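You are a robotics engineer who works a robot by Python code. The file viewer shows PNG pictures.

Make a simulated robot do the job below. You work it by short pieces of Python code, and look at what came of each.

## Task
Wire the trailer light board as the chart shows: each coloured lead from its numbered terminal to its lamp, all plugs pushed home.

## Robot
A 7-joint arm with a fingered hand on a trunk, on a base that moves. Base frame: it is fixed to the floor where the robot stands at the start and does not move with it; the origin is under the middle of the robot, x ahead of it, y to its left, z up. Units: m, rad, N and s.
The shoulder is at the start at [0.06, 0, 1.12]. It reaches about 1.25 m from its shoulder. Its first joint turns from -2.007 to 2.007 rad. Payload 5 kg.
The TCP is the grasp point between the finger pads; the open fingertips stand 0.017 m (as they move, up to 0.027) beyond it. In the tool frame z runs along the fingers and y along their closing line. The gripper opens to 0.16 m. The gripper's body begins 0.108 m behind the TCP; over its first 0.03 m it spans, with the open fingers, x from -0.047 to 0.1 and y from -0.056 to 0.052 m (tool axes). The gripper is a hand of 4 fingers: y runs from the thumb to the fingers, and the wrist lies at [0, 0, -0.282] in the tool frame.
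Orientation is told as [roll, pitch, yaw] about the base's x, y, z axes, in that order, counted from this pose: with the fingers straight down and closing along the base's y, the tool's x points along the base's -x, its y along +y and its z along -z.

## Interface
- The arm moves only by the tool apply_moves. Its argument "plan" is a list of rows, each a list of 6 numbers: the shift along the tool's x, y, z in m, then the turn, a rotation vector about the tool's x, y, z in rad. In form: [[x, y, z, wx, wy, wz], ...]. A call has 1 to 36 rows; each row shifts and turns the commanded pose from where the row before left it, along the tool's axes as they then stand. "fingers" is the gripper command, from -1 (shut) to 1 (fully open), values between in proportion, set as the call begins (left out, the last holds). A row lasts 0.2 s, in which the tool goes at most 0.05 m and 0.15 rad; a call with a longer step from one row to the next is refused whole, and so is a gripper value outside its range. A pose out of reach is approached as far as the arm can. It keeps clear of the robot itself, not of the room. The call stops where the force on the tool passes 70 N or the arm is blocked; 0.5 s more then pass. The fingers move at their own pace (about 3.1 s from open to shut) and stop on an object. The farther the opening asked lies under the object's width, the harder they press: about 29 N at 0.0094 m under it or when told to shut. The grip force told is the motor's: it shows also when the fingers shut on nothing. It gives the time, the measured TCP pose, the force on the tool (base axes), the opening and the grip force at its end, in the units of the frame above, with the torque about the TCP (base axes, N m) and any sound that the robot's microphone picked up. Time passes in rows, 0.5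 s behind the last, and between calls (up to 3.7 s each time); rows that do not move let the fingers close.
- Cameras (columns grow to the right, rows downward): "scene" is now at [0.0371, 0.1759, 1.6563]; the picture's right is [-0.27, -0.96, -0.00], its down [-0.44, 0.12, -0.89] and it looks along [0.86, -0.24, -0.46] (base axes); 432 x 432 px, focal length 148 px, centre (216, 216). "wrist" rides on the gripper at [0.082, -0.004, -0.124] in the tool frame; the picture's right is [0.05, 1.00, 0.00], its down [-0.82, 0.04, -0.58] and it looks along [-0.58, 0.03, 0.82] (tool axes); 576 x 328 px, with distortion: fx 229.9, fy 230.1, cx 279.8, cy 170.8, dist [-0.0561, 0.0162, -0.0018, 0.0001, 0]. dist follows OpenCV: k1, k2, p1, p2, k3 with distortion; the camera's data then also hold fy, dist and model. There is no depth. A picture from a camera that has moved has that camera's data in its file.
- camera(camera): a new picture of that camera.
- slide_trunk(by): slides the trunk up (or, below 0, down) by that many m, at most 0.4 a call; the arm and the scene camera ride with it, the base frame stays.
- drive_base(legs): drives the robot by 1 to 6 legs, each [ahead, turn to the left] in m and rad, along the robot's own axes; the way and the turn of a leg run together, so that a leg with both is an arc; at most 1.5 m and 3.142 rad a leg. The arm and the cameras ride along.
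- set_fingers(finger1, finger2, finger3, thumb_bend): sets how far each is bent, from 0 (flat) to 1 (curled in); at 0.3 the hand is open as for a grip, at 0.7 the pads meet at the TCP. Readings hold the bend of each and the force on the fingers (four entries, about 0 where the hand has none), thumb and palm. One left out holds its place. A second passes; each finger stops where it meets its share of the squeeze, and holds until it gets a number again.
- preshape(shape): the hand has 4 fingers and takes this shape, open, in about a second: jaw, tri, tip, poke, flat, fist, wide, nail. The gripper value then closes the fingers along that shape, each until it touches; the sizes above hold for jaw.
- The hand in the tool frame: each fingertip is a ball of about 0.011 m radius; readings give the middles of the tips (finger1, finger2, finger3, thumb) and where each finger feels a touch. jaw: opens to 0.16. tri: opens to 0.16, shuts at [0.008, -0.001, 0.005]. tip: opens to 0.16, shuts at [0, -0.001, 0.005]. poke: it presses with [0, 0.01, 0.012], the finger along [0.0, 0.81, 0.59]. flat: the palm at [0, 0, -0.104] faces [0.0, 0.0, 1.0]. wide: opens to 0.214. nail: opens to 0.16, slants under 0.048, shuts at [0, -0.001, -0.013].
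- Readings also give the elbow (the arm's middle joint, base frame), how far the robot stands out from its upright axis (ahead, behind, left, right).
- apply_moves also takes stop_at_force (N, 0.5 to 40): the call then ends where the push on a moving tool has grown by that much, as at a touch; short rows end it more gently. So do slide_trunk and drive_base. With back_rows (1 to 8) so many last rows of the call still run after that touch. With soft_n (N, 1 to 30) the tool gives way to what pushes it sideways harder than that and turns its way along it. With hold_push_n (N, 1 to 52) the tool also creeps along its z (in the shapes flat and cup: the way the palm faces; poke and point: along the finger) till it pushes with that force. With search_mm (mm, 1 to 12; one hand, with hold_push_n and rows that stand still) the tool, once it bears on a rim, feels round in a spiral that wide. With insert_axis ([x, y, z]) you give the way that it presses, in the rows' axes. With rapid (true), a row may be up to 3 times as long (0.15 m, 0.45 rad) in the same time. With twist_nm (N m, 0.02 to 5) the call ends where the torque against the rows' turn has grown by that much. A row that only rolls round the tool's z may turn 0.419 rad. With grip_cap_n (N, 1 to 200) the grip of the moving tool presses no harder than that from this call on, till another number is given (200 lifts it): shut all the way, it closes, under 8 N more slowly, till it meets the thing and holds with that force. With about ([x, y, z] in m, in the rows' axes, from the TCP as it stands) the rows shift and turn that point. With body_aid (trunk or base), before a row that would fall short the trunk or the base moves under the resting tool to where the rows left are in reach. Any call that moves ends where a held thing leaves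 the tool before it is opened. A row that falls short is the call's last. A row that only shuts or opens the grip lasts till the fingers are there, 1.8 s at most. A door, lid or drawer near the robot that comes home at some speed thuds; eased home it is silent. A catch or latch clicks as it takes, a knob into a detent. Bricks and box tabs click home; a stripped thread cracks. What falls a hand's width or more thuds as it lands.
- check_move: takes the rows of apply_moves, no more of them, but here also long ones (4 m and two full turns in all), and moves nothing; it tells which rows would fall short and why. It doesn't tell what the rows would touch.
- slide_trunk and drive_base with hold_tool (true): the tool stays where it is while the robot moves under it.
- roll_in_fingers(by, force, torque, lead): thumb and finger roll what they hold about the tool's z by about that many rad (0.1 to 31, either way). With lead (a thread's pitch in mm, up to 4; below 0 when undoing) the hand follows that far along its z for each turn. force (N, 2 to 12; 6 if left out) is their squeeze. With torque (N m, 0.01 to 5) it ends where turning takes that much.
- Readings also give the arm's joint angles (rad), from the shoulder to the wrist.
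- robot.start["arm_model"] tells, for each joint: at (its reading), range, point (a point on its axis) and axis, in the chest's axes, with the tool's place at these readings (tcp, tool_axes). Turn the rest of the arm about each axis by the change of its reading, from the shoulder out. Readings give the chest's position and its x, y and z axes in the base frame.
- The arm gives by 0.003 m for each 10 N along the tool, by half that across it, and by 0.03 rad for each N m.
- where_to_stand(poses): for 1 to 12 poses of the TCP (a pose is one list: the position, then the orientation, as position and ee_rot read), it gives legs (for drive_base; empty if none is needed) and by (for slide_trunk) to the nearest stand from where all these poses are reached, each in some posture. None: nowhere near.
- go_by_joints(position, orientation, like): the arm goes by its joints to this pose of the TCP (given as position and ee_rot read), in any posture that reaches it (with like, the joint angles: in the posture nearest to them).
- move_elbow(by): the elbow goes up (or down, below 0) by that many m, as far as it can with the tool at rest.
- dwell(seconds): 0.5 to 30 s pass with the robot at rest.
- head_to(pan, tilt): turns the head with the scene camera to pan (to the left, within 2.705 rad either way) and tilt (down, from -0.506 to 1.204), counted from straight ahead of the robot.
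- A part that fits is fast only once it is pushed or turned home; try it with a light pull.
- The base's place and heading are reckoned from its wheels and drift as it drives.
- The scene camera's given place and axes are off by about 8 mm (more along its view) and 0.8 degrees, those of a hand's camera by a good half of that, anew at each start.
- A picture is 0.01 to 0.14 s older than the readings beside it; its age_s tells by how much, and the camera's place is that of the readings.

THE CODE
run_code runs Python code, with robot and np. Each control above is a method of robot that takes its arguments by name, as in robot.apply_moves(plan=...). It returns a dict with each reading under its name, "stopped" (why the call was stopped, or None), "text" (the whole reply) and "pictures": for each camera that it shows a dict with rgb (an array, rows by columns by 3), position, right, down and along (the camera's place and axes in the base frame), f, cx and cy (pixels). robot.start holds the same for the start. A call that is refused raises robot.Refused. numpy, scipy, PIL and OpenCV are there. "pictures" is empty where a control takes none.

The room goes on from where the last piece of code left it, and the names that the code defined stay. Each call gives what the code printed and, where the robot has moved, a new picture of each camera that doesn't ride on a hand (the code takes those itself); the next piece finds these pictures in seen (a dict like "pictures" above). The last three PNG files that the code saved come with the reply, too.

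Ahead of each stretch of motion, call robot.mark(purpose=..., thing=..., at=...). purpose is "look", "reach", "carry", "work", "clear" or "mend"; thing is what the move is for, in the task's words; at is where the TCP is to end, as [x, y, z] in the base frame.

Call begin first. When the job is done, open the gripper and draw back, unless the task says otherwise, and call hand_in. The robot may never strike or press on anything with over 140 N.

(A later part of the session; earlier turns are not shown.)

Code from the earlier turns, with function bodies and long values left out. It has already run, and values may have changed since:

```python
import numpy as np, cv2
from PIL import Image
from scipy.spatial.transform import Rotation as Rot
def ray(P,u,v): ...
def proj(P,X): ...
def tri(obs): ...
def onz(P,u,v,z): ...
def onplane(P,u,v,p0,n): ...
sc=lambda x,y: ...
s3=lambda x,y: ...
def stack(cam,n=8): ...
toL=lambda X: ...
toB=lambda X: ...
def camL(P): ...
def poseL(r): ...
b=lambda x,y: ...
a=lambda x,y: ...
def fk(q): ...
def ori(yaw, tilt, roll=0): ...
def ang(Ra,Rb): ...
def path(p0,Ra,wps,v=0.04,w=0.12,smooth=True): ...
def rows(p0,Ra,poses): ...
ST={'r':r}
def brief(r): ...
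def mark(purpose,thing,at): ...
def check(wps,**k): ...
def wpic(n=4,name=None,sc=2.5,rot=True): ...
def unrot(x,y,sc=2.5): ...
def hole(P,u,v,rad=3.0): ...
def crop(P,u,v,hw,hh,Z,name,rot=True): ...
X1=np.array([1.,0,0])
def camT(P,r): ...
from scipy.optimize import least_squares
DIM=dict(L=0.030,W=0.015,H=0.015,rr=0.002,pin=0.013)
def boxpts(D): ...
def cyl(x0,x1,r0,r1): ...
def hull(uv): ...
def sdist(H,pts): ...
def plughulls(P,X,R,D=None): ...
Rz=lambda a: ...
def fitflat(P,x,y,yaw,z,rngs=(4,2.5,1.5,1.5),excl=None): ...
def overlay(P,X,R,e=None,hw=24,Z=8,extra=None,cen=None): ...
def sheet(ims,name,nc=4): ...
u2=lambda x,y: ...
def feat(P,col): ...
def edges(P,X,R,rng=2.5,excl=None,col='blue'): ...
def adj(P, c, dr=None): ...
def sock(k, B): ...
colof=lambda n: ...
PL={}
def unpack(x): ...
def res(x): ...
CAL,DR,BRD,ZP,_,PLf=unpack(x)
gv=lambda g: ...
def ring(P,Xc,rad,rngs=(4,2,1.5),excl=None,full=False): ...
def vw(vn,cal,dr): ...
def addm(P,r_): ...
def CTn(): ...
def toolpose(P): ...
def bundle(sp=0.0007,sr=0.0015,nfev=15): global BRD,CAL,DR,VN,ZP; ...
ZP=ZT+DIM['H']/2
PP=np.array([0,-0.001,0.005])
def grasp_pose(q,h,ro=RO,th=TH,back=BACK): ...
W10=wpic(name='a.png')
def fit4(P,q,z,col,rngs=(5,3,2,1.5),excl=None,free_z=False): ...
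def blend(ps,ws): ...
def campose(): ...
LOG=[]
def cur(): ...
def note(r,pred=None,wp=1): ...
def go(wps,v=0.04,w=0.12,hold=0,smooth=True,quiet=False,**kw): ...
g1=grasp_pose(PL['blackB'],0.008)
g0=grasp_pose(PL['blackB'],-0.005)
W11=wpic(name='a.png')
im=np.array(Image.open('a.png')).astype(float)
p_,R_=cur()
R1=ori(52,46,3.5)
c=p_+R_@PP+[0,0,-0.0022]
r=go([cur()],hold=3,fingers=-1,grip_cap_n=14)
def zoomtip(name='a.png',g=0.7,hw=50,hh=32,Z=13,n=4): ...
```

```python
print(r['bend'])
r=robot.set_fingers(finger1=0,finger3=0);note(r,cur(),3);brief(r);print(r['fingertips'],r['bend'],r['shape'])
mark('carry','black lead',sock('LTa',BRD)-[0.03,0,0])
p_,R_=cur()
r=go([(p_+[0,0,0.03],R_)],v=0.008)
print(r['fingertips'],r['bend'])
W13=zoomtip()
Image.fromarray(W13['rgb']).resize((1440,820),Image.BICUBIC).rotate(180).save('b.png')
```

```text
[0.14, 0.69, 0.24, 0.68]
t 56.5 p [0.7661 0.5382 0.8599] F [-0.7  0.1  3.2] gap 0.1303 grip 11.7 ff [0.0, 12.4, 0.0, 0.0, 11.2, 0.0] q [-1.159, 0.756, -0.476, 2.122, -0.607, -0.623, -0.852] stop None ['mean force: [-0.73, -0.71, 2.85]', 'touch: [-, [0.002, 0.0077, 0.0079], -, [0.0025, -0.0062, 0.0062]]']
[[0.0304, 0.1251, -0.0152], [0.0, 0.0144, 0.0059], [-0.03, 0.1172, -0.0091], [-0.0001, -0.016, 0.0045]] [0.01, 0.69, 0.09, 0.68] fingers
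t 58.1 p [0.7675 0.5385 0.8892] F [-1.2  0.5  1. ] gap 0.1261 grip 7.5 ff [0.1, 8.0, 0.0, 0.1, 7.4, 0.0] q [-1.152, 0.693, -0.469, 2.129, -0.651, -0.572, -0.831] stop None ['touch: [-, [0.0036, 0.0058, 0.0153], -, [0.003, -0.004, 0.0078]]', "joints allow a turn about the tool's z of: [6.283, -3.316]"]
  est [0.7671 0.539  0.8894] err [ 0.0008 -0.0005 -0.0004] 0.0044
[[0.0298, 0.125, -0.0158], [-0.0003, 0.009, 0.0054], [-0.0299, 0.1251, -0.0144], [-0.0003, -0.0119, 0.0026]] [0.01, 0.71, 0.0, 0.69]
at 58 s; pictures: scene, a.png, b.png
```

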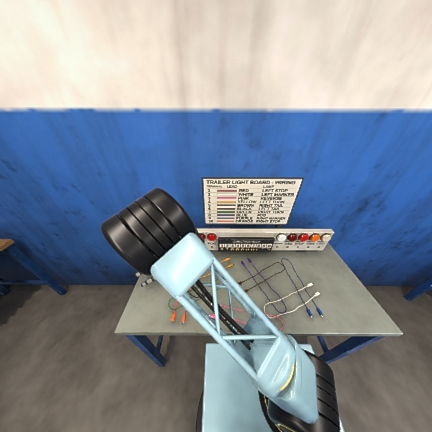

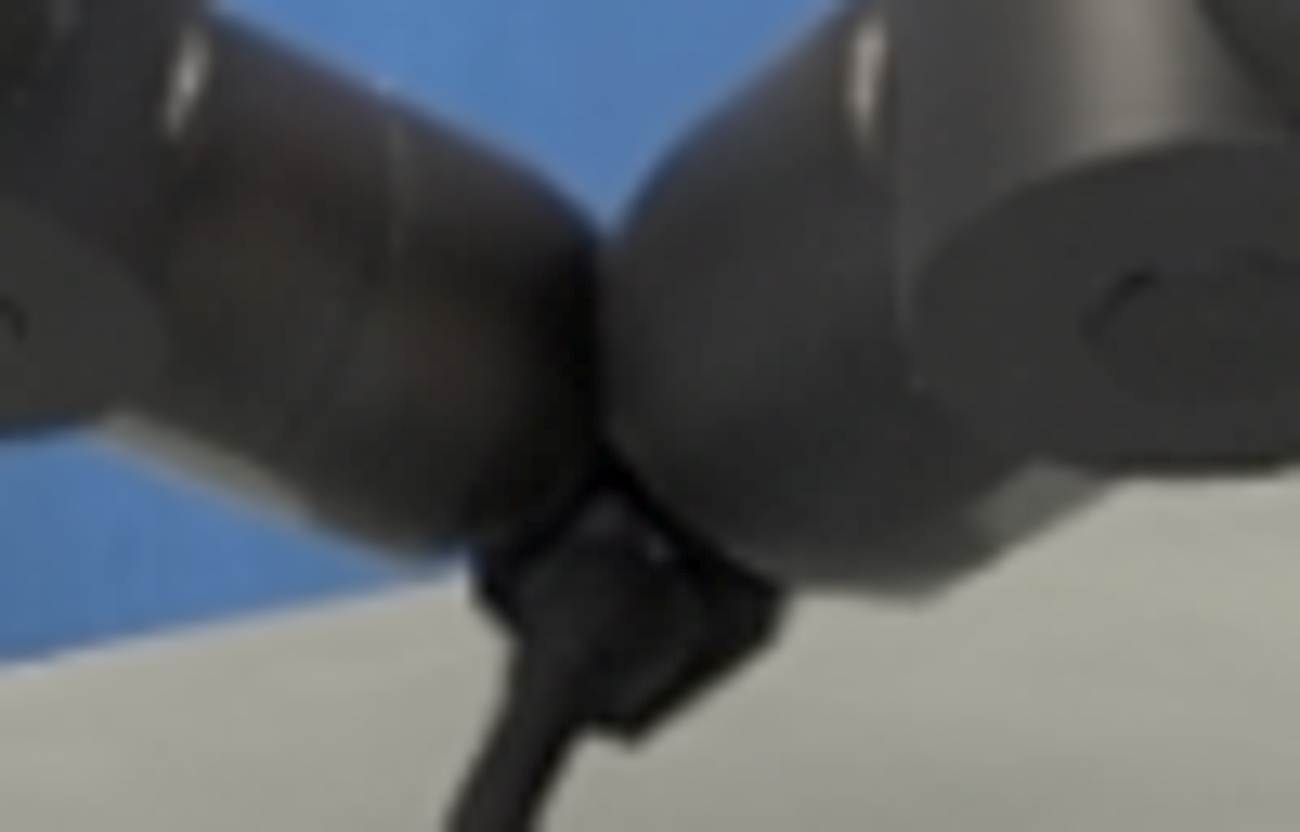

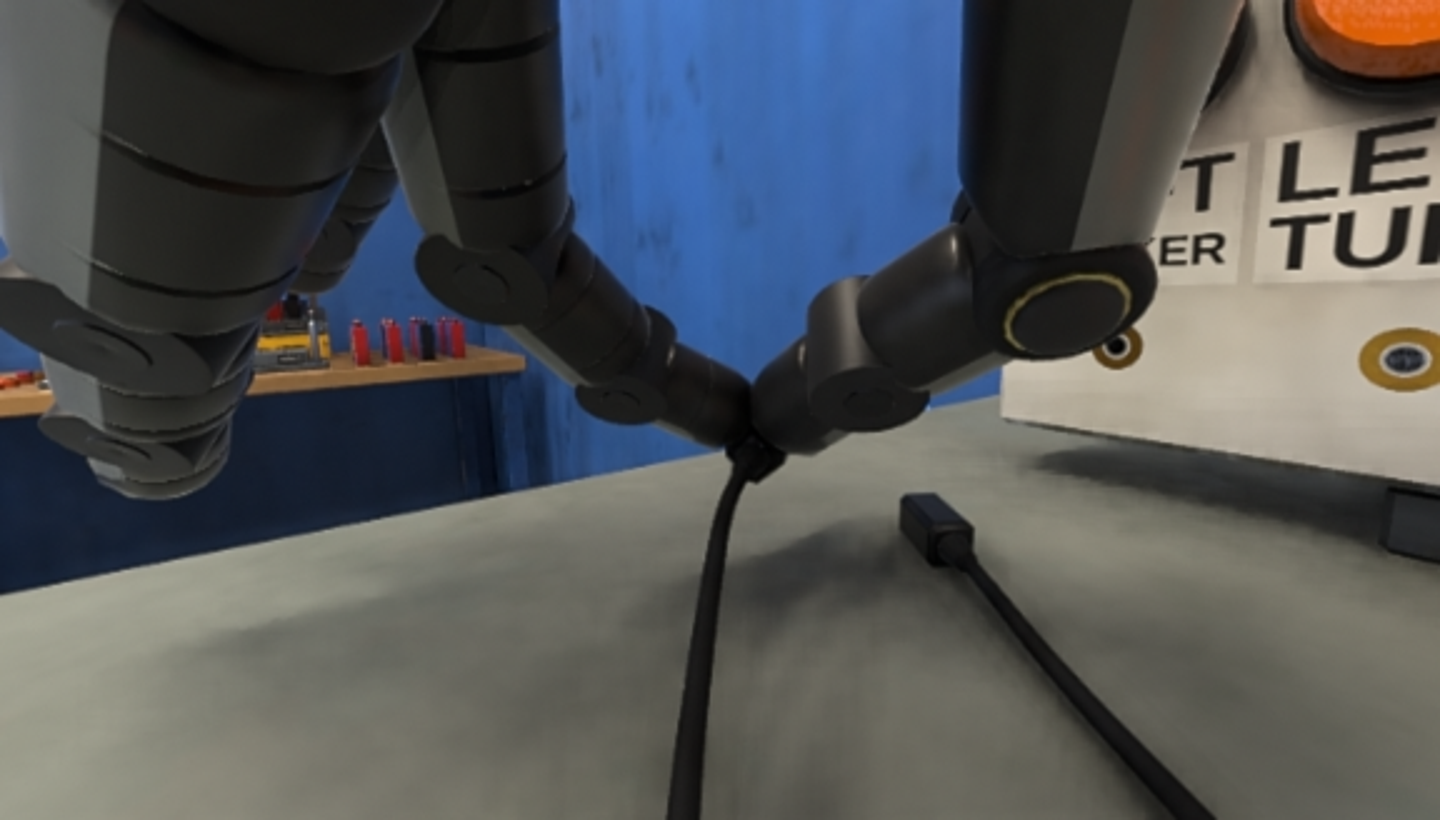

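```python
mark('mend','black lead',[0.767,0.539,0.865])
p_,R_=cur()
r=go([(p_+[0,0,-0.0245],R_)],v=0.008)
def sf(pred=True,**k):
    r=robot.set_fingers(**k);note(r,cur() if pred else None,3);brief(r);print('  ',r['fingertips'],r['bend']);return r
r=sf(finger2=0.62,thumb_bend=0.61)
W14=zoomtip()
def oriT(yaw,tilt,roll=0):
    # camera on top; roll>0: left side up
    return ori(yaw,tilt,roll)@np.diag([-1.,-1,1])
p_,R_=cur()
def spin(R_,a): return R_@Rot.from_euler('z',a,degrees=True).as_matrix()
wps=[(p_+[-0.01,-0.01,0.06],R_),([0.72,0.48,1.0],spin(ori(45,50),60)),([0.72,0.48,1.0],spin(ori(45,55),120)),([0.73,0.49,0.97],oriT(52,60))]
check(wps,w=0.14)
```

```text
t 59.5 p [0.7667 0.539  0.8633] F [-0.1  0.3  0.4] gap 0.1261 grip 7.6 ff [0.0, 8.2, 0.0, 0.0, 7.8, 0.0] q [-1.154, 0.744, -0.471, 2.124, -0.611, -0.613, -0.853] stop None ['touch: [-, [0.0046, 0.0058, 0.0146], -, [0.003, -0.0042, 0.0085]]', "joints allow a turn about the tool's z of: [6.283, -3.316]"]
  est [0.7671 0.5391 0.8647] err [-0.0004  0.     -0.0016] 0.0023
t 60.8 p [0.7666 0.539  0.8633] F [-0.6  0.2 -0.1] gap 0.146 grip 0.1 ff [0.0, 0.0, 0.0, 0.0, 0.0, 0.0] q [-1.154, 0.744, -0.471, 2.124, -0.611, -0.613, -0.853] stop None ['mean force: [0.16, -0.01, 0.15]']
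   [[0.0293, 0.1254, -0.0167], [-0.0002, 0.0258, 0.0058], [-0.0308, 0.1284, -0.0178], [-0.0003, -0.0305, 0.0037]] [0.0, 0.62, 0.0, 0.61]
26 rows
every row is in reach
fingertips at the last pose, as now bent (base frame): [[0.844, -0.058, 1.005], [0.75, -0.093, 0.967], [0.858, -0.085, 0.953], [0.699, -0.116, 0.968]]
at 61 s; pictures: scene, a.png
```

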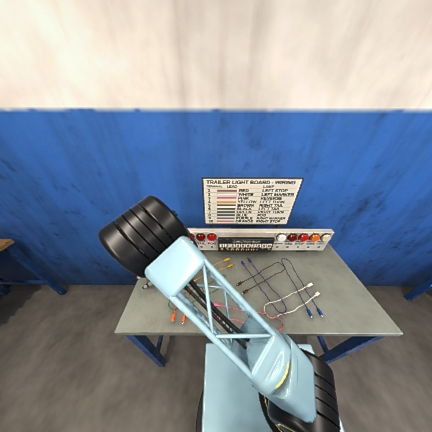

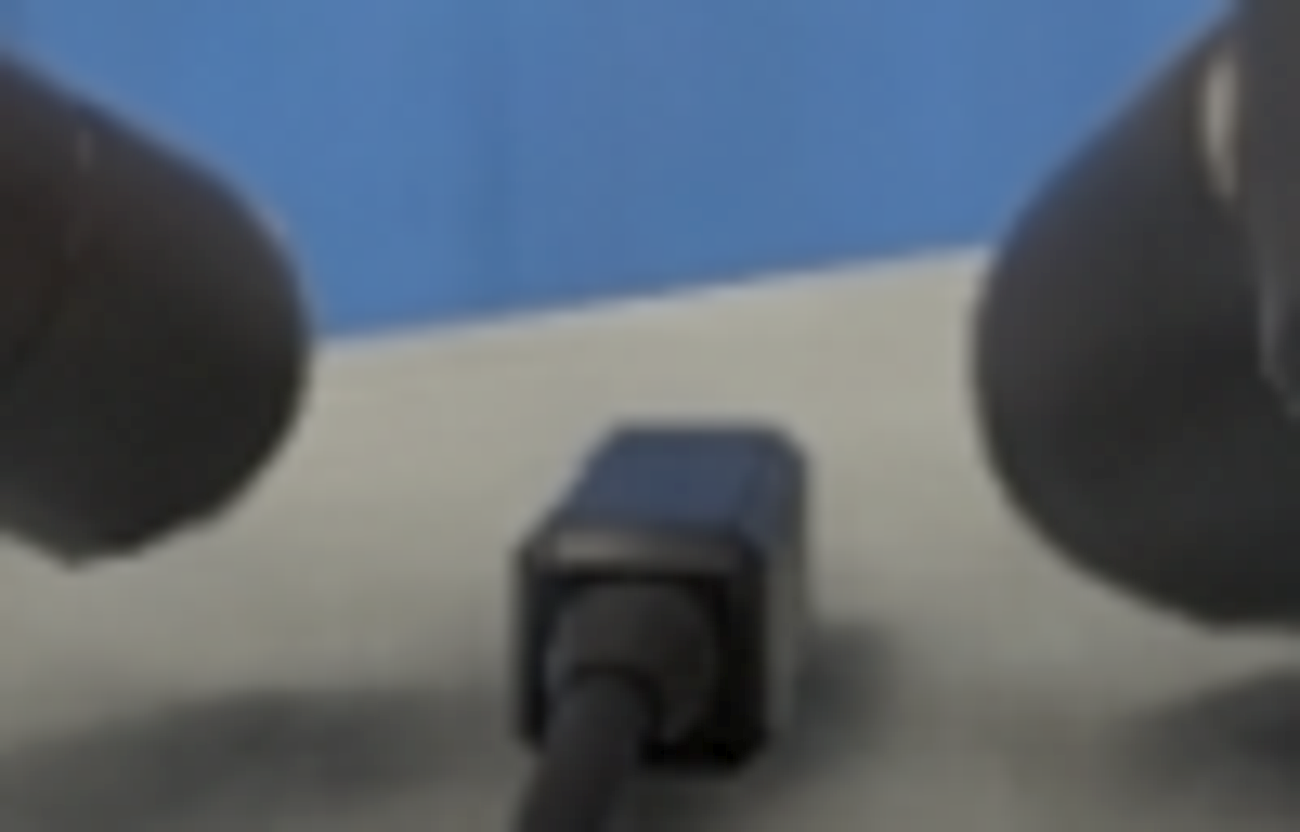

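```python
p_,R_=cur()
r=go([(p_+[0.0,0.0,0.10],R_)],v=0.035)
r=robot.drive_base(legs=[[-0.18,0]]);note(r);brief(r);print(toL(r['chest position']),r['robot x, y, heading'])
wps=[([0.62,0.52,1.0],spin(ori(50,50),60)),([0.67,0.51,0.99],spin(ori(50,55),120)),([0.745,0.52,0.93],oriT(48,60))]
check(wps,w=0.14)
r=go(wps,w=0.14)
r=sf(finger3=1.0)
W15=wpic(name='a.png')
```

```text
t 62.3 p [0.7682 0.5386 0.9651] F [0.4 0.  0.7] gap 0.146 grip 0.0 ff [0.1, 0.0, 0.1, 0.1, 0.0, 0.0] q [-1.122, 0.536, -0.433, 2.128, -0.806, -0.433, -0.728] stop None ["joints allow a turn about the tool's z of: [6.283, -3.316]"]
  est [0.7677 0.5391 0.9645] err [ 0.0011 -0.0006  0.0005] 0.0015
t 64.0 p [0.5883 0.538  0.9651] F [-0.   0.2  0.1] gap 0.146 grip 0.0 ff [0.0, 0.1, 0.0, 0.0, 0.0, 0.0] q [-1.122, 0.536, -0.435, 2.128, -0.805, -0.435, -0.73] stop None []
[ 0.0183 -0.0003  1.1203] [0.8207, -0.9644, 1.068]
25 rows
every row is in reach
fingertips at the last pose, as now bent (base frame): [[0.829, -0.038, 0.964], [0.733, -0.067, 0.927], [0.841, -0.067, 0.913], [0.68, -0.087, 0.928]]
Traceback (most recent call last):
  File "code27", line 19, in go
    note(r,wps[-1] if free else None,3 if np.linalg.norm(wps[-1][0]-p0)<0.08 else 1)
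    ~~~~^^^^^^^^^^^^^^^^^^^^^^^^^^^^^^^^^^^^^^^^^^^^^^^^^^^^^^^^^^^^^^^^^^^^^^^^^^^^
  File "code27", line 12, in note
    ST['est']=blend(ms+([pred] if pred is not None else []),[1,1]+([wp] if pred is not None else []))
              ~~~~~^^^^^^^^^^^^^^^^^^^^^^^^^^^^^^^^^^^^^^^^^^^^^^^^^^^^^^^^^^^^^^^^^^^^^^^^^^^^^^^^^^
  File "code27", line 4, in blend
    return sum(w*p_[0] for w,p_ in zip(ws,ps)),Rot.from_matrix(np.array([p_[1] for p_ in ps])).mean(ws).as_matrix()
           ~~~^^^^^^^^^^^^^^^^^^^^^^^^^^^^^^^^
  File "code27", line 4, in <genexpr>
    return sum(w*p_[0] for w,p_ in zip(ws,ps)),Rot.from_matrix(np.array([p_[1] for p_ in ps])).mean(ws).as_matrix()
               ~^~~~~~
TypeError: can't multiply sequence by non-int of type 'numpy.float64'
at 69 s; pictures: scene
```

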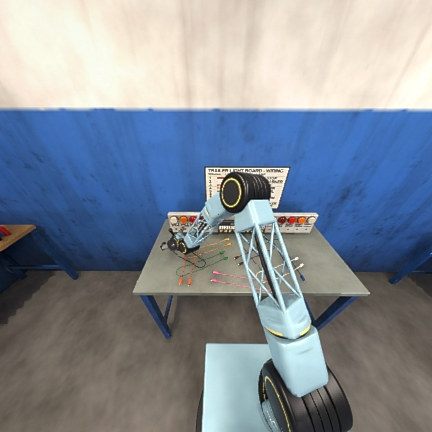

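```python
def blend(ps,ws):
    ws=np.array(ws,float)/sum(ws)
    return sum(w*np.array(p_[0],float) for w,p_ in zip(ws,ps)),Rot.from_matrix(np.array([p_[1] for p_ in ps])).mean(ws).as_matrix()
note(ST['r'],wps[-1],1);brief(ST['r'])
r=sf(finger3=1.0)
def wpic(n=4,name=None,sc=2.5,rot=False):
    P=camL(stack('wrist',n))
    if name:
        im=Image.fromarray(P['rgb']).resize((int(576*sc),int(328*sc)),Image.BICUBIC)
        (im.rotate(180) if rot else im).save(name)
    return P
W15=wpic(name='a.png')
```

```text
t 69.4 p [0.7447 0.519  0.9299] F [-0.8 -0.1  0. ] gap 0.146 grip 0.0 ff [0.1, 0.1, 0.1, 0.0, 0.0, 0.1] q [-0.272, 0.77, 0.407, 1.96, -0.155, -0.545, 1.325] stop None ["joints allow a turn about the tool's z of: [3.665, -6.283]"]
t 70.7 p [0.7447 0.5189 0.9301] F [0.1 0.3 0.4] gap 0.146 grip 0.1 ff [0.1, 0.0, 0.0, 0.0, 0.0, 0.0] q [-0.272, 0.77, 0.408, 1.96, -0.155, -0.545, 1.325] stop None ['mean force: [0.18, 0.03, 0.06]']
   [[0.0293, 0.1254, -0.0167], [-0.0002, 0.0258, 0.0058], [-0.0298, 0.1019, 0.0016], [-0.0003, -0.0305, 0.0037]] [0.0, 0.62, 0.21, 0.61]
at 71 s; pictures: scene, a.png
```

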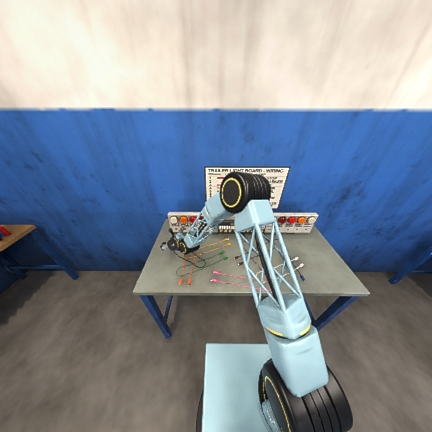

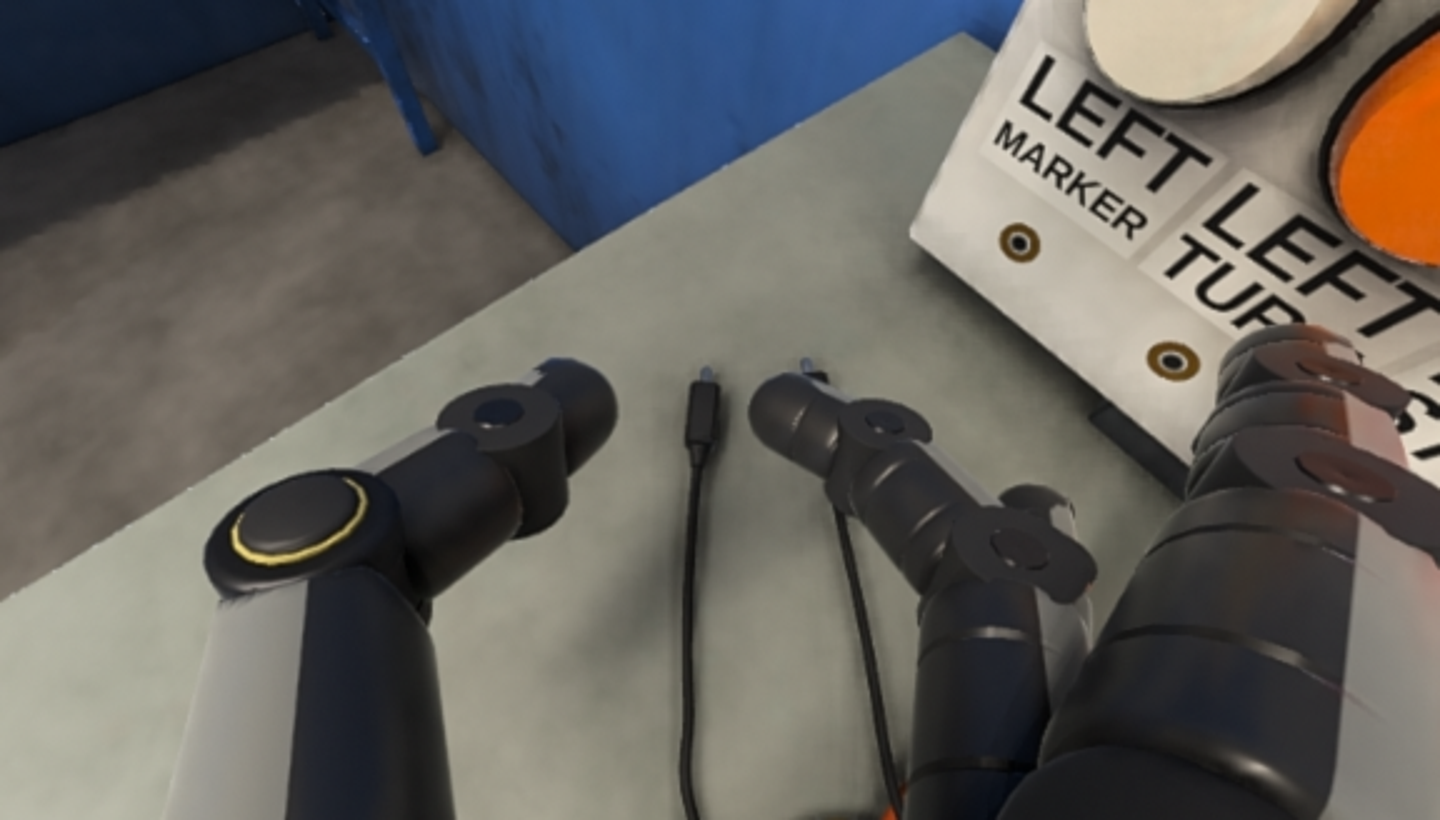

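```python
W15=wpic(name='a.png')
P=adj(W15,CAL)
px=lambda x,y,sc=2.5:(x/sc-.5,y/sc-.5)
for k,q in dict(LM=(1020,243),LTu=(1174,361)).items():
    Xc=onplane(P,*px(*q),sock(k,BRD),X1);o=ring(P,Xc,0.0082,full=True);print(k,o,onplane(P,*o[0],sock(k,BRD),X1),sock(k,BRD))
X=onz(P,*px(703,413),ZP);print(X)
```

```text
LM (array([407.2709,  96.92  ]), np.float64(0.007927993844480475), np.int64(64), np.float64(0.10702527163931153)) [0.9058 0.5071 0.8987] [0.9058 0.5074 0.8961]
LTu (array([468.5705, 144.2209]), np.float64(0.007865333453133583), np.int64(64), np.float64(0.13232555252151235)) [0.906  0.4383 0.8988] [0.906  0.4374 0.8961]
[0.7803 0.5466 0.8494]
at 71 s; pictures: a.png
```

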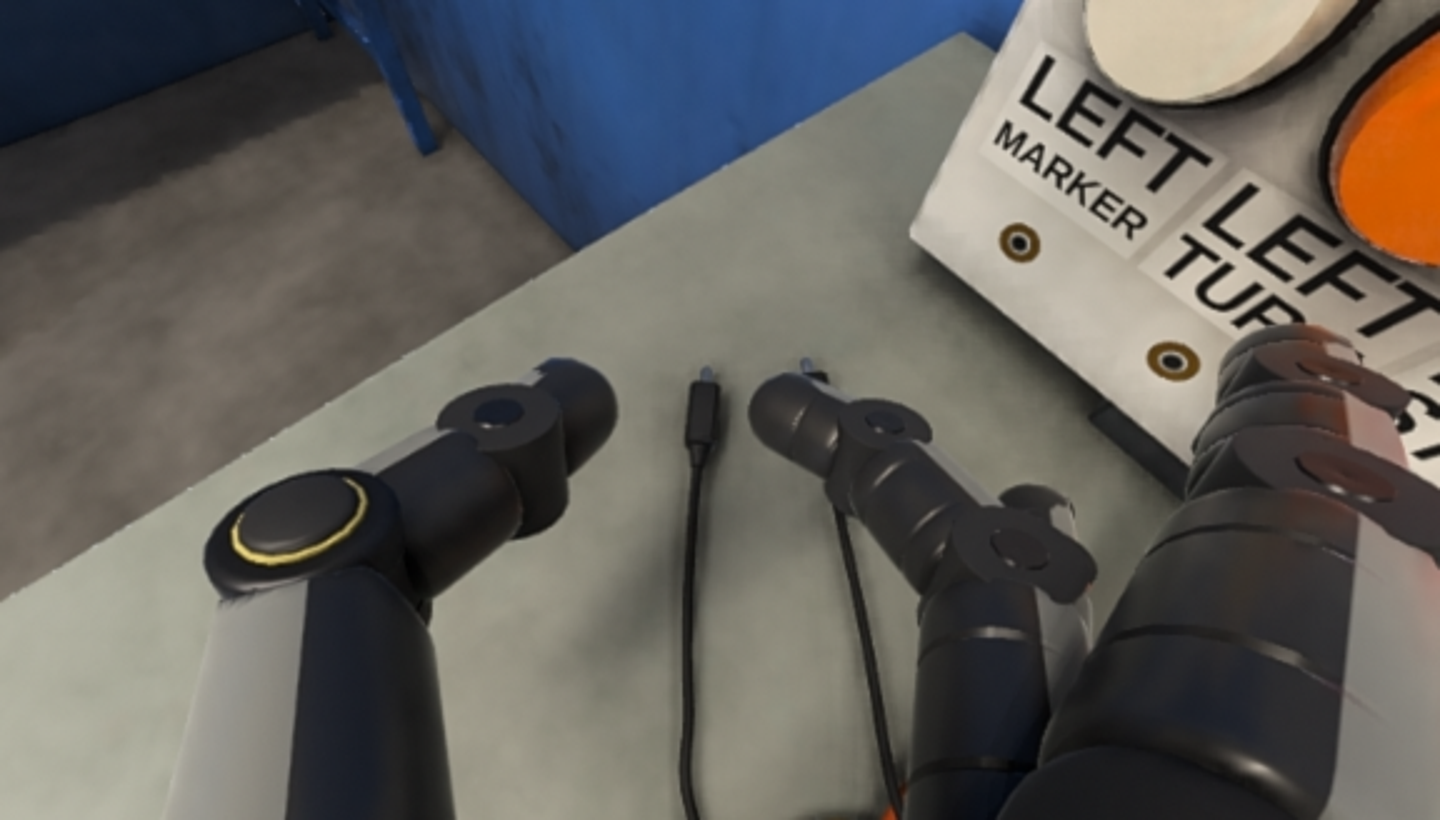

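```python
ZT=0.841;ZP=0.847;DIM.update(H=0.012)
X=onz(P,*px(703,413),ZP)
v,e=fit4(P,np.r_[X[:2],np.radians(47)],ZP,'black',rngs=(3,2,1.5));print(v,np.degrees(v[2]))
PL['blackB']=v[:3]
def gposeT(q,h,th=60,ro=0,back=0.003):
    R_=oriT(np.degrees(q[2]),th,ro);c=np.array([q[0]-back*np.cos(q[2]),q[1]-back*np.sin(q[2]),ZT+0.012+h])
    return c-R_@PP,R_
r=go([gposeT(PL['blackB'],0.042)],v=0.004,w=0.02,hold=4);print(r['fingertips'],r['bend'])
W16=wpic(name='a.png')
```

```text
[0.7803 0.5465 0.7929 0.8477] 45.42920888807906
t 75.0 p [0.776  0.5403 0.8975] F [-0.   1.1  0.2] gap 0.1463 grip 0.1 ff [0.1, 0.1, 0.0, 0.0, 0.0, 0.1] q [-0.328, 0.855, 0.368, 1.855, -0.086, -0.543, 1.295] stop None ['mean force: [-0.12, 0.17, -0.03]', "joints allow a turn about the tool's z of: [3.665, -5.76]"]
  est [0.7758 0.5405 0.8973] err [ 0.0001 -0.0002  0.    ] 0.0048
[[0.0293, 0.1254, -0.0167], [-0.0002, 0.0258, 0.0058], [-0.0304, -0.0117, -0.0017], [-0.0003, -0.0305, 0.0037]] [0.0, 0.62, 0.78, 0.61]
at 75 s; pictures: scene, a.png
```

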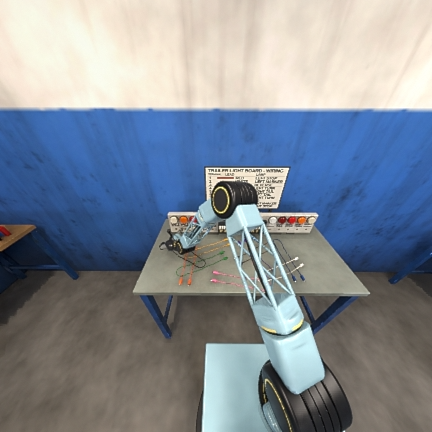

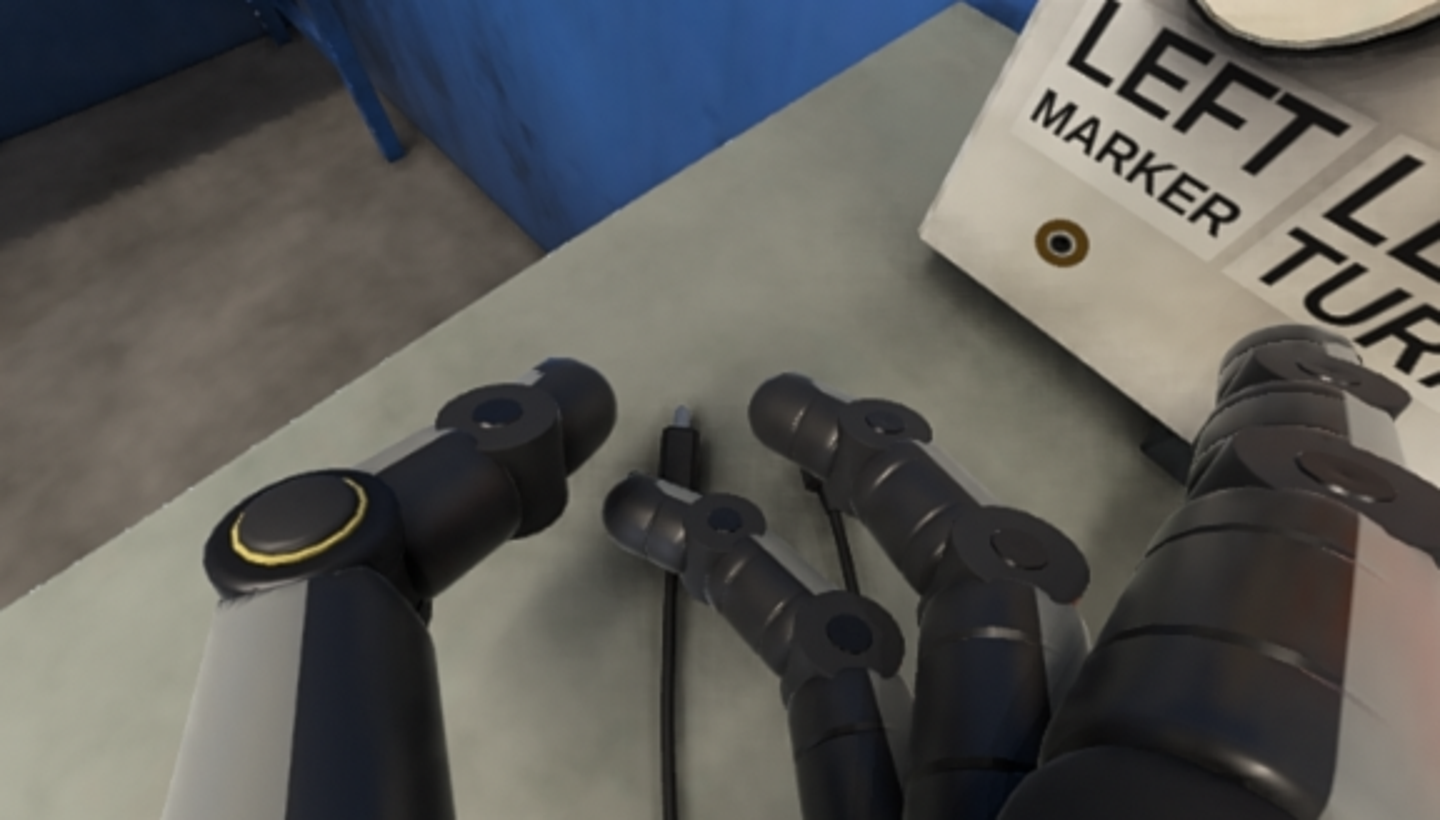

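```python
r=robot.dwell(seconds=1.8);note(r,cur(),3);brief(r);print(r['fingertips'],r['bend'])
W17=wpic(name='a.png')
```

```text
t 76.8 p [0.776  0.5403 0.8975] F [ 0.1 -0.2 -0.9] gap 0.1463 grip 0.0 ff [0.1, 0.1, 0.0, 0.1, 0.0, 0.0] q [-0.328, 0.855, 0.368, 1.855, -0.086, -0.543, 1.295] stop None ['mean force: [0.13, -0.03, 0.03]']
[[0.0293, 0.1254, -0.0167], [-0.0002, 0.0258, 0.0058], [-0.0301, -0.0205, -0.0144], [-0.0002, -0.031, 0.0041]] [0.0, 0.62, 0.85, 0.61]
at 77 s; pictures: scene, a.png
```

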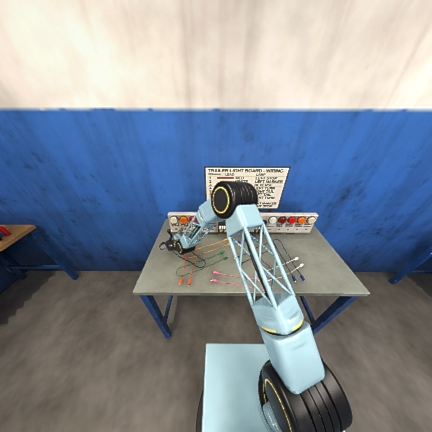

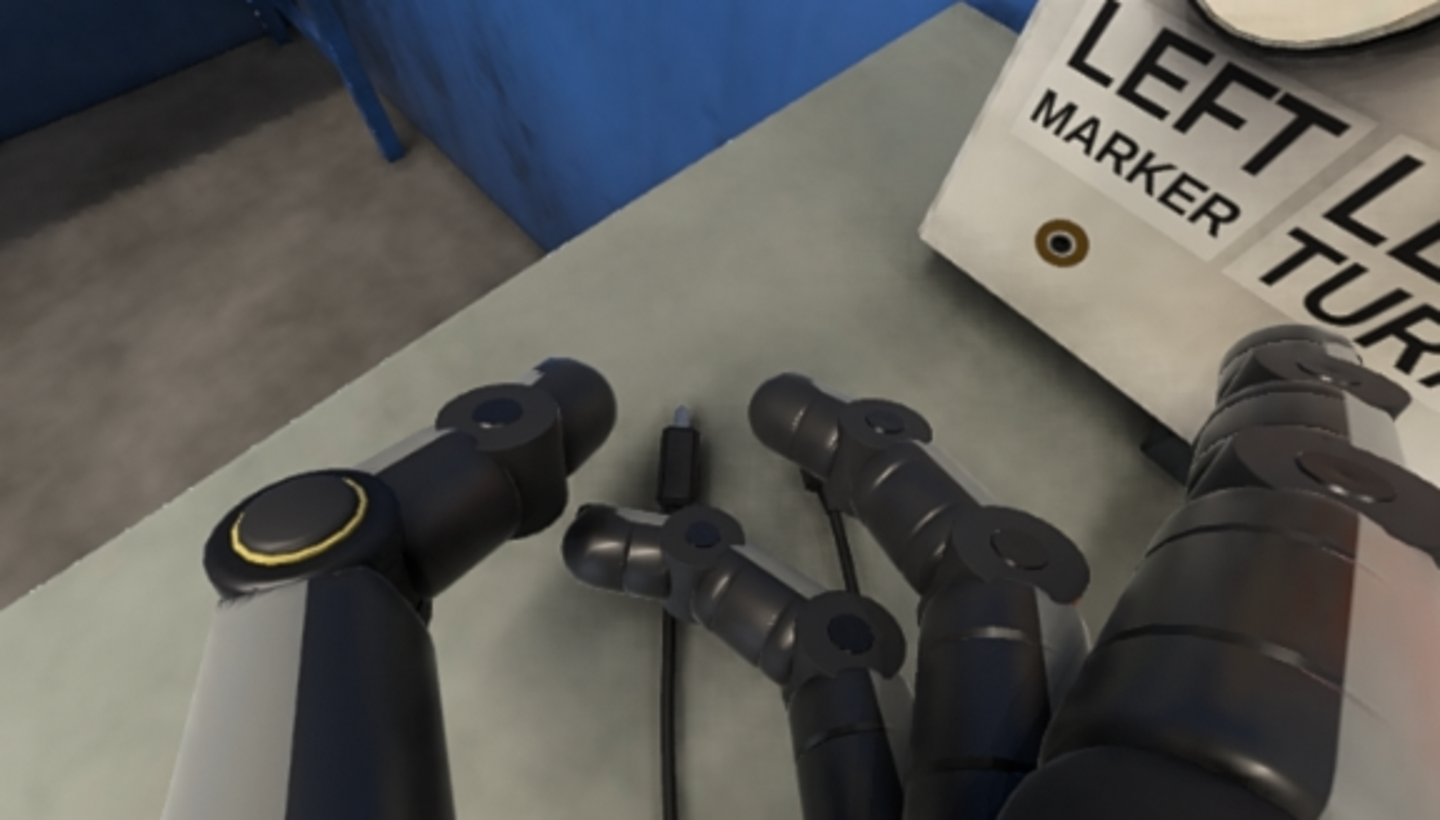

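```python
r=robot.dwell(seconds=3.5);note(r,cur(),3);brief(r);print(r['fingertips'],r['bend'])
W17=wpic(name='a.png')
```

```text
t 80.3 p [0.776  0.5403 0.8975] F [ 0.6 -0.7 -0.2] gap 0.1464 grip 0.0 ff [0.0, 0.0, 0.0, 0.0, 0.0, 0.1] q [-0.328, 0.855, 0.368, 1.855, -0.086, -0.543, 1.295] stop None ['mean force: [0.02, 0.05, 0.12]']
[[0.0293, 0.1254, -0.0167], [-0.0002, 0.0258, 0.0058], [-0.0302, -0.026, -0.0473], [-0.0002, -0.031, 0.0041]] [0.0, 0.62, 0.98, 0.61]
at 80 s; pictures: scene, a.png
```

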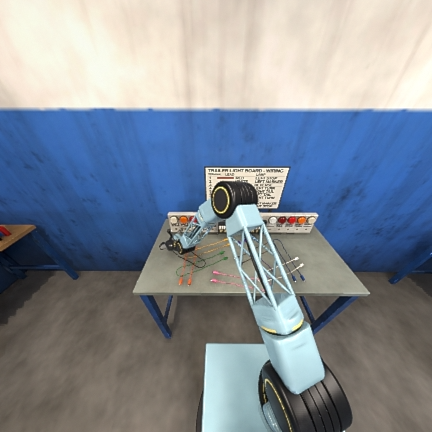

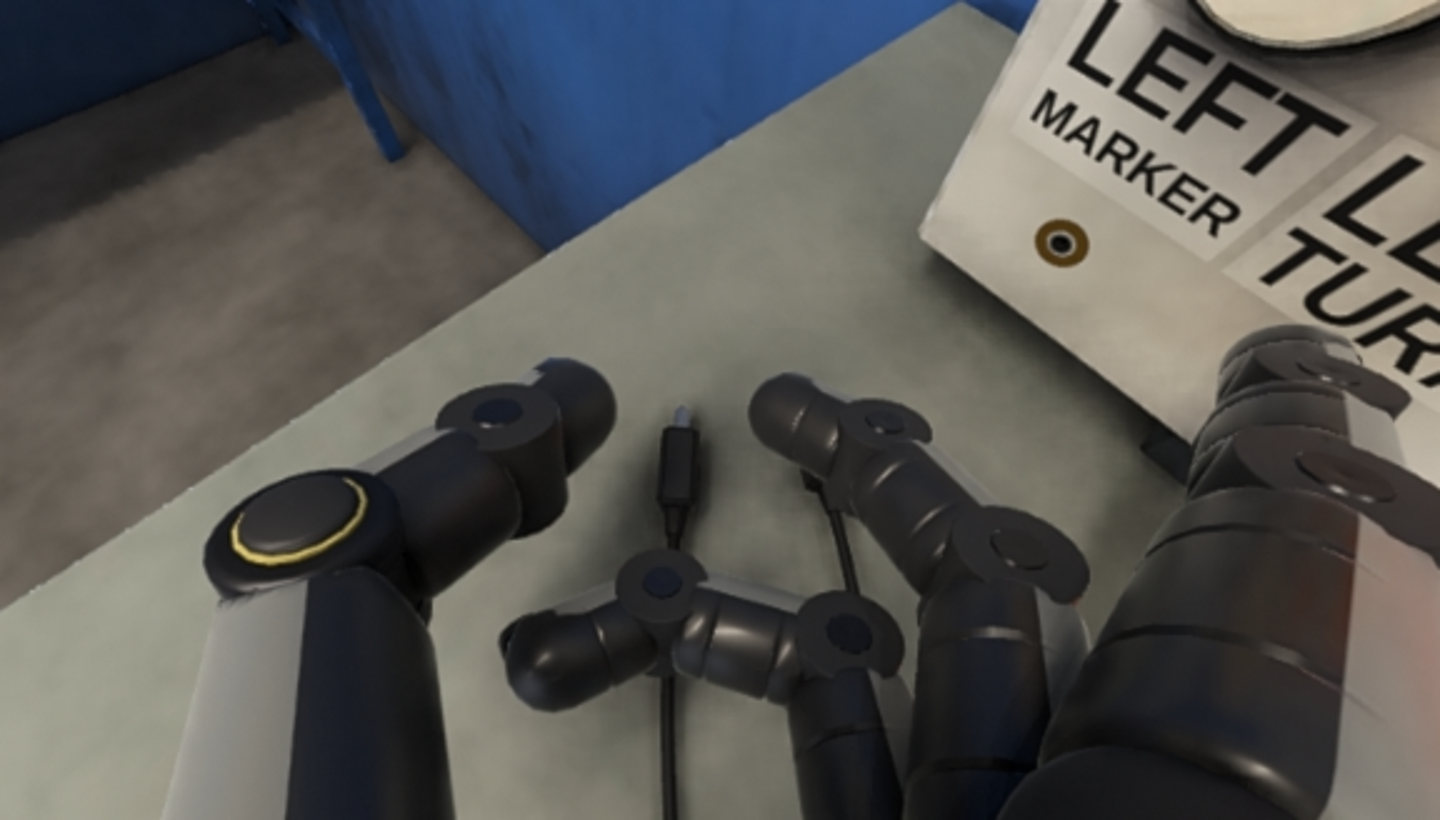

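```python
CC=adj(CTn(),CAL)
for xs in(-0.018,-0.02):
    print([onplane(CC,*px(*q),[xs,0,0],X1) for q in[(660,582),(850,635),(660,548),(552,664)]])
print('f2',[onplane(CC,*px(*q),[0.011,0,0],X1) for q in[(884,421),(1020,549)]],'thumb',[onplane(CC,*px(*q),[0.014,0,0],X1) for q in[(497,412),(298,515)]])
print([(2.5*(u+.5),2.5*(v+.5)) for u,v in proj(CC,r['fingertips'])])
fa=crop(W17,*px(700,520),95,75,8,'a.png',rot=False)
im=np.array(Image.open('a.png')).astype(float);Image.fromarray((255*(im/255)**0.65).astype(np.uint8)).save('a.png')
P=adj(W17,CAL);v,e=fit4(P,PL['blackB'],ZP,'black',rngs=(4,2,1.5));print(v,np.degrees(v[2]))
sheet([overlay(P,np.r_[v[:2],v[3]],Rz(v[2]),e,hw=30,Z=12)],'b.png')
```

```text
[array([-0.018 , -0.0054, -0.0368]), array([-0.018 ,  0.0346, -0.0493]), array([-0.018 , -0.0059, -0.0267]), array([-0.018 , -0.025 , -0.0578])]
[array([-0.02  , -0.0054, -0.0352]), array([-0.02  ,  0.0353, -0.0479]), array([-0.02  , -0.006 , -0.0248]), array([-0.02  , -0.0254, -0.0566])]
f2 [array([ 0.011 ,  0.0444, -0.0126]), array([ 0.011 ,  0.0587, -0.0517])] thumb [array([ 0.014 , -0.0412, -0.0197]), array([ 0.014 , -0.0653, -0.0527])]
[(np.float64(1271.5103619534193), np.float64(376.25413130019587)), (np.float64(787.3746624039183), np.float64(413.9721660016738)), (np.float64(562.9492159469332), np.float64(652.5770574170294)), (np.float64(570.9747026294043), np.float64(408.77892529004015))]
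[0.7667 0.5327 0.7837 0.8873] 44.90207500495547
at 80 s; pictures: a.png, b.png
```

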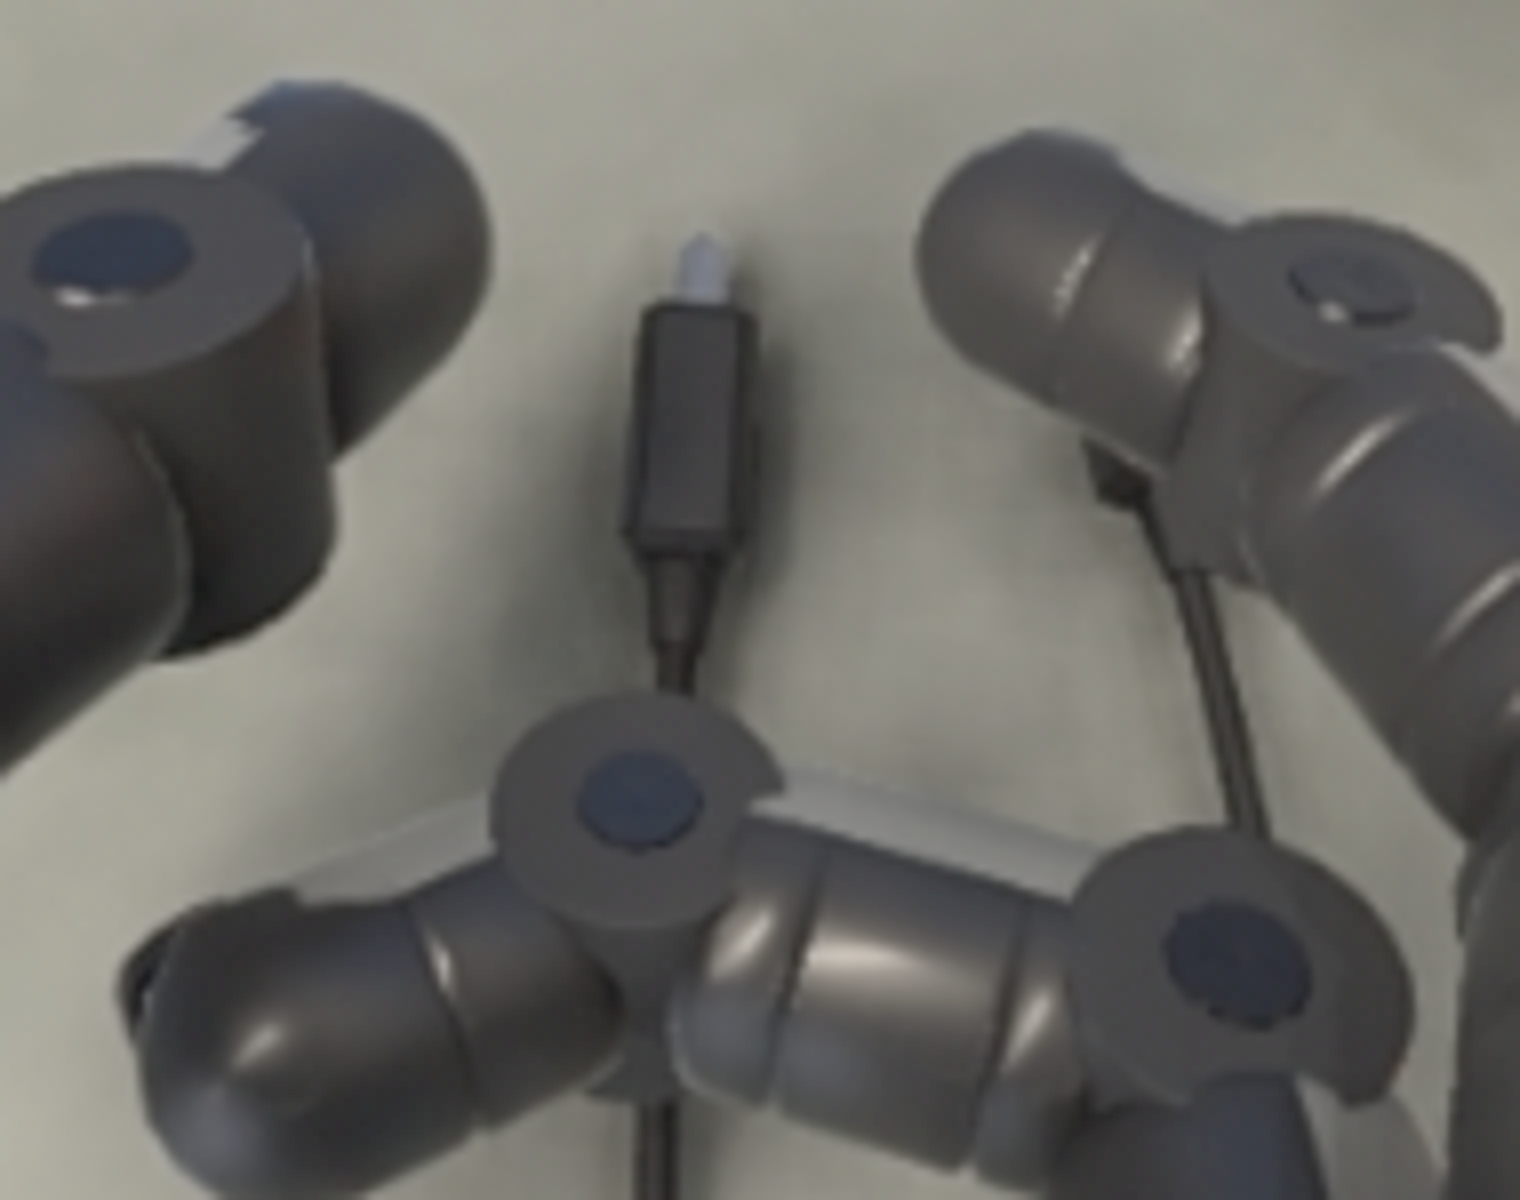

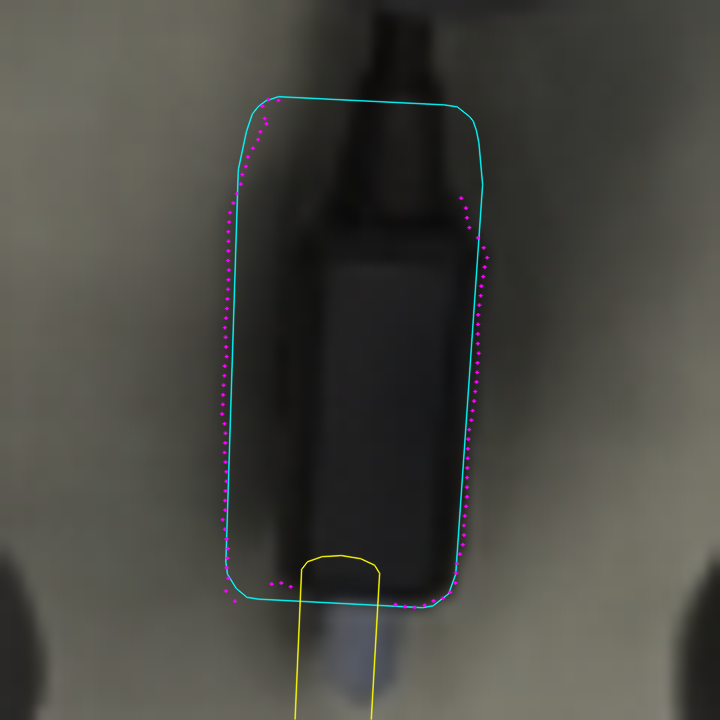

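```python
def feat(P,col):
    key='g_'+col
    if key in P:return P[key]
    im=P['rgb'].astype(float);R_,G_,B_=im[...,0],im[...,1],im[...,2];s=(im.mean(2)+25)/110
    f={'blue':(B_-(R_+G_)/2)/s,'purple':((R_+B_)/2-G_)/s,'pink':(R_-G_)/s**.5,'red':(R_-G_)/s**.5,'orange':(R_-B_)/s**.5,'yellow':((R_+G_)/2-B_)/s**.5,'green':(G_-(R_+B_)/2)/s,'brown':(R_-G_)/s*1.5,'white':im.mean(2),'black':-45*np.log(im.mean(2)+4)}[col]
    P[key]=f;return f
def fit3(P,q,z,col,rngs=(4,2.5,1.5),excl=None):
    v=np.array(q[:3],float)
    for rg in rngs:
        e=edges(P,np.r_[v[:2],z],Rz(v[2]),rg,excl,col)
        s=least_squares(lambda q_:sdist(plughulls(P,np.r_[q_[:2],z],Rz(q_[2]))[0],e),v,x_scale=[.001,.001,.05],loss='soft_l1',f_scale=.4);v=s.x
    return v,e
def overlay(P,X,R,e=None,hw=24,Z=8,extra=None,cen=None,gam=0.75):
    u,v=proj(P,X)[0] if cen is None else cen
    x0,y0=int(round(u))-hw,int(round(v))-hw
    im=np.array(Image.fromarray(P['rgb']).crop((x0,y0,x0+2*hw,y0+2*hw)).resize((2*hw*Z,2*hw*Z),Image.BICUBIC))
    im=(255*(im/255.)**gam).astype(np.uint8)
    T=lambda q:np.round(((q-[x0,y0])+.5)*Z*16-8).astype(np.int32)
    Hs=plughulls(P,X,R)
    for H,c in zip((Hs[0],Hs[2]),((0,255,255),(255,255,0))):cv2.polylines(im,[T(H)],True,c,1,cv2.LINE_AA,4)
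    if e is not None:
        for q in e:cv2.circle(im,tuple(int(t) for t in T(q)),18,(255,0,255),-1,cv2.LINE_AA,4)
    for q in (extra if extra is not None else []):cv2.polylines(im,[T(q)],True,(0,255,0),1,cv2.LINE_AA,4)
    return im
v,e=fit3(P,PL['blackB'],ZP,'black',(2.5,1.5,1.5));print(v,np.degrees(v[2]))
sheet([overlay(P,np.r_[v[:2],ZP],Rz(v[2]),e,hw=30,Z=12)],'b.png')
PL['blackB']=v
def gposeT(q,h,th=54,ro=1,back=0.002,dy=-2.5):
    R_=oriT(np.degrees(q[2])+dy,th,ro);c=np.array([q[0]-back*np.cos(q[2]),q[1]-back*np.sin(q[2]),ZT+0.013+h])
    return c-R_@PP,R_
r=sf(finger2=0.645,thumb_bend=0.635)
r=go([gposeT(v,0.008)],v=0.008,w=0.03)
r=go([gposeT(v,-0.005)],v=0.002,smooth=False,stop_at_force=4)
print(r['fingertips'],r['bend'])
p_,R_=cur();print('tips z',[(p_+R_@np.array(t))[2].round(4) for t in r['fingertips']],[(p_+R_@np.array(t))[2].round(4) for t in r.get('touch',[]) if t])
def zoomT(name='a.png',g=0.7,hw=60,hh=55,Z=11,n=4):
    P=wpic(n)
    f=crop(P,*px(680,430),hw,hh,Z,name,rot=False)
    im=np.array(Image.open(name)).astype(float);Image.fromarray((255*(im/255)**g).astype(np.uint8)).save(name);return P
W18=zoomT()
```

```text
[0.7783 0.5469 0.7844] 44.9448349812214
t 81.2 p [0.776  0.5403 0.8975] F [ 1.1 -0.3  0. ] gap 0.1422 grip 0.0 ff [0.0, 0.0, 0.0, 0.1, 0.1, 0.1] q [-0.328, 0.855, 0.368, 1.855, -0.086, -0.543, 1.295] stop None ['mean force: [-0.3, -0.04, 0.2]']
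   [[0.0293, 0.1254, -0.0167], [-0.0004, 0.023, 0.0057], [-0.0299, -0.026, -0.0536], [0.0009, -0.027, 0.0043]] [0.0, 0.64, 1.0, 0.63]
t 83.1 p [0.7745 0.5417 0.8647] F [ 0.4 -0.1  0. ] gap 0.1421 grip 0.2 ff [0.1, 0.0, 0.0, 0.0, 0.0, 0.1] q [-0.391, 0.876, 0.318, 1.815, 0.031, -0.461, 1.279] stop None ["joints allow a turn about the tool's z of: [3.665, -5.585]"]
  est [0.7746 0.5418 0.8648] err [-0.     -0.0003 -0.0002] 0.0113
t 85.1 p [0.7739 0.5412 0.8553] F [ 0.3 -0.2  2.9] gap 0.1421 grip 0.0 ff [0.0, 0.0, 0.0, 0.0, 1.2, 0.0] q [-0.393, 0.888, 0.316, 1.81, 0.035, -0.457, 1.274] stop stopped in row 7: the force on the tool changed by as much as was asked; the commanded pose now lies on the row's line, as far along as the tool got ['touch: [-, -, -, [-0.0077, -0.0298, 0.0189]]', "joints allow a turn about the tool's z of: [3.665, -5.585]", "stopped in row 7: the force on the tool changed by as much as was asked; the commanded pose now lies on the row's line, as far along as the tool got"]
  est [0.7736 0.5419 0.8555] err [-0.0007 -0.0007  0.0034] 0.0043
[[0.0293, 0.1254, -0.0167], [-0.0004, 0.023, 0.0057], [-0.0299, -0.026, -0.0536], [-0.0004, -0.0263, 0.0052]] [0.0, 0.64, 1.0, 0.64]
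tips z [np.float64(0.8864), np.float64(0.8514), np.float64(0.8634), np.float64(0.8527)] [np.float64(0.8388)]
at 85 s; pictures: scene, b.png, a.png
```

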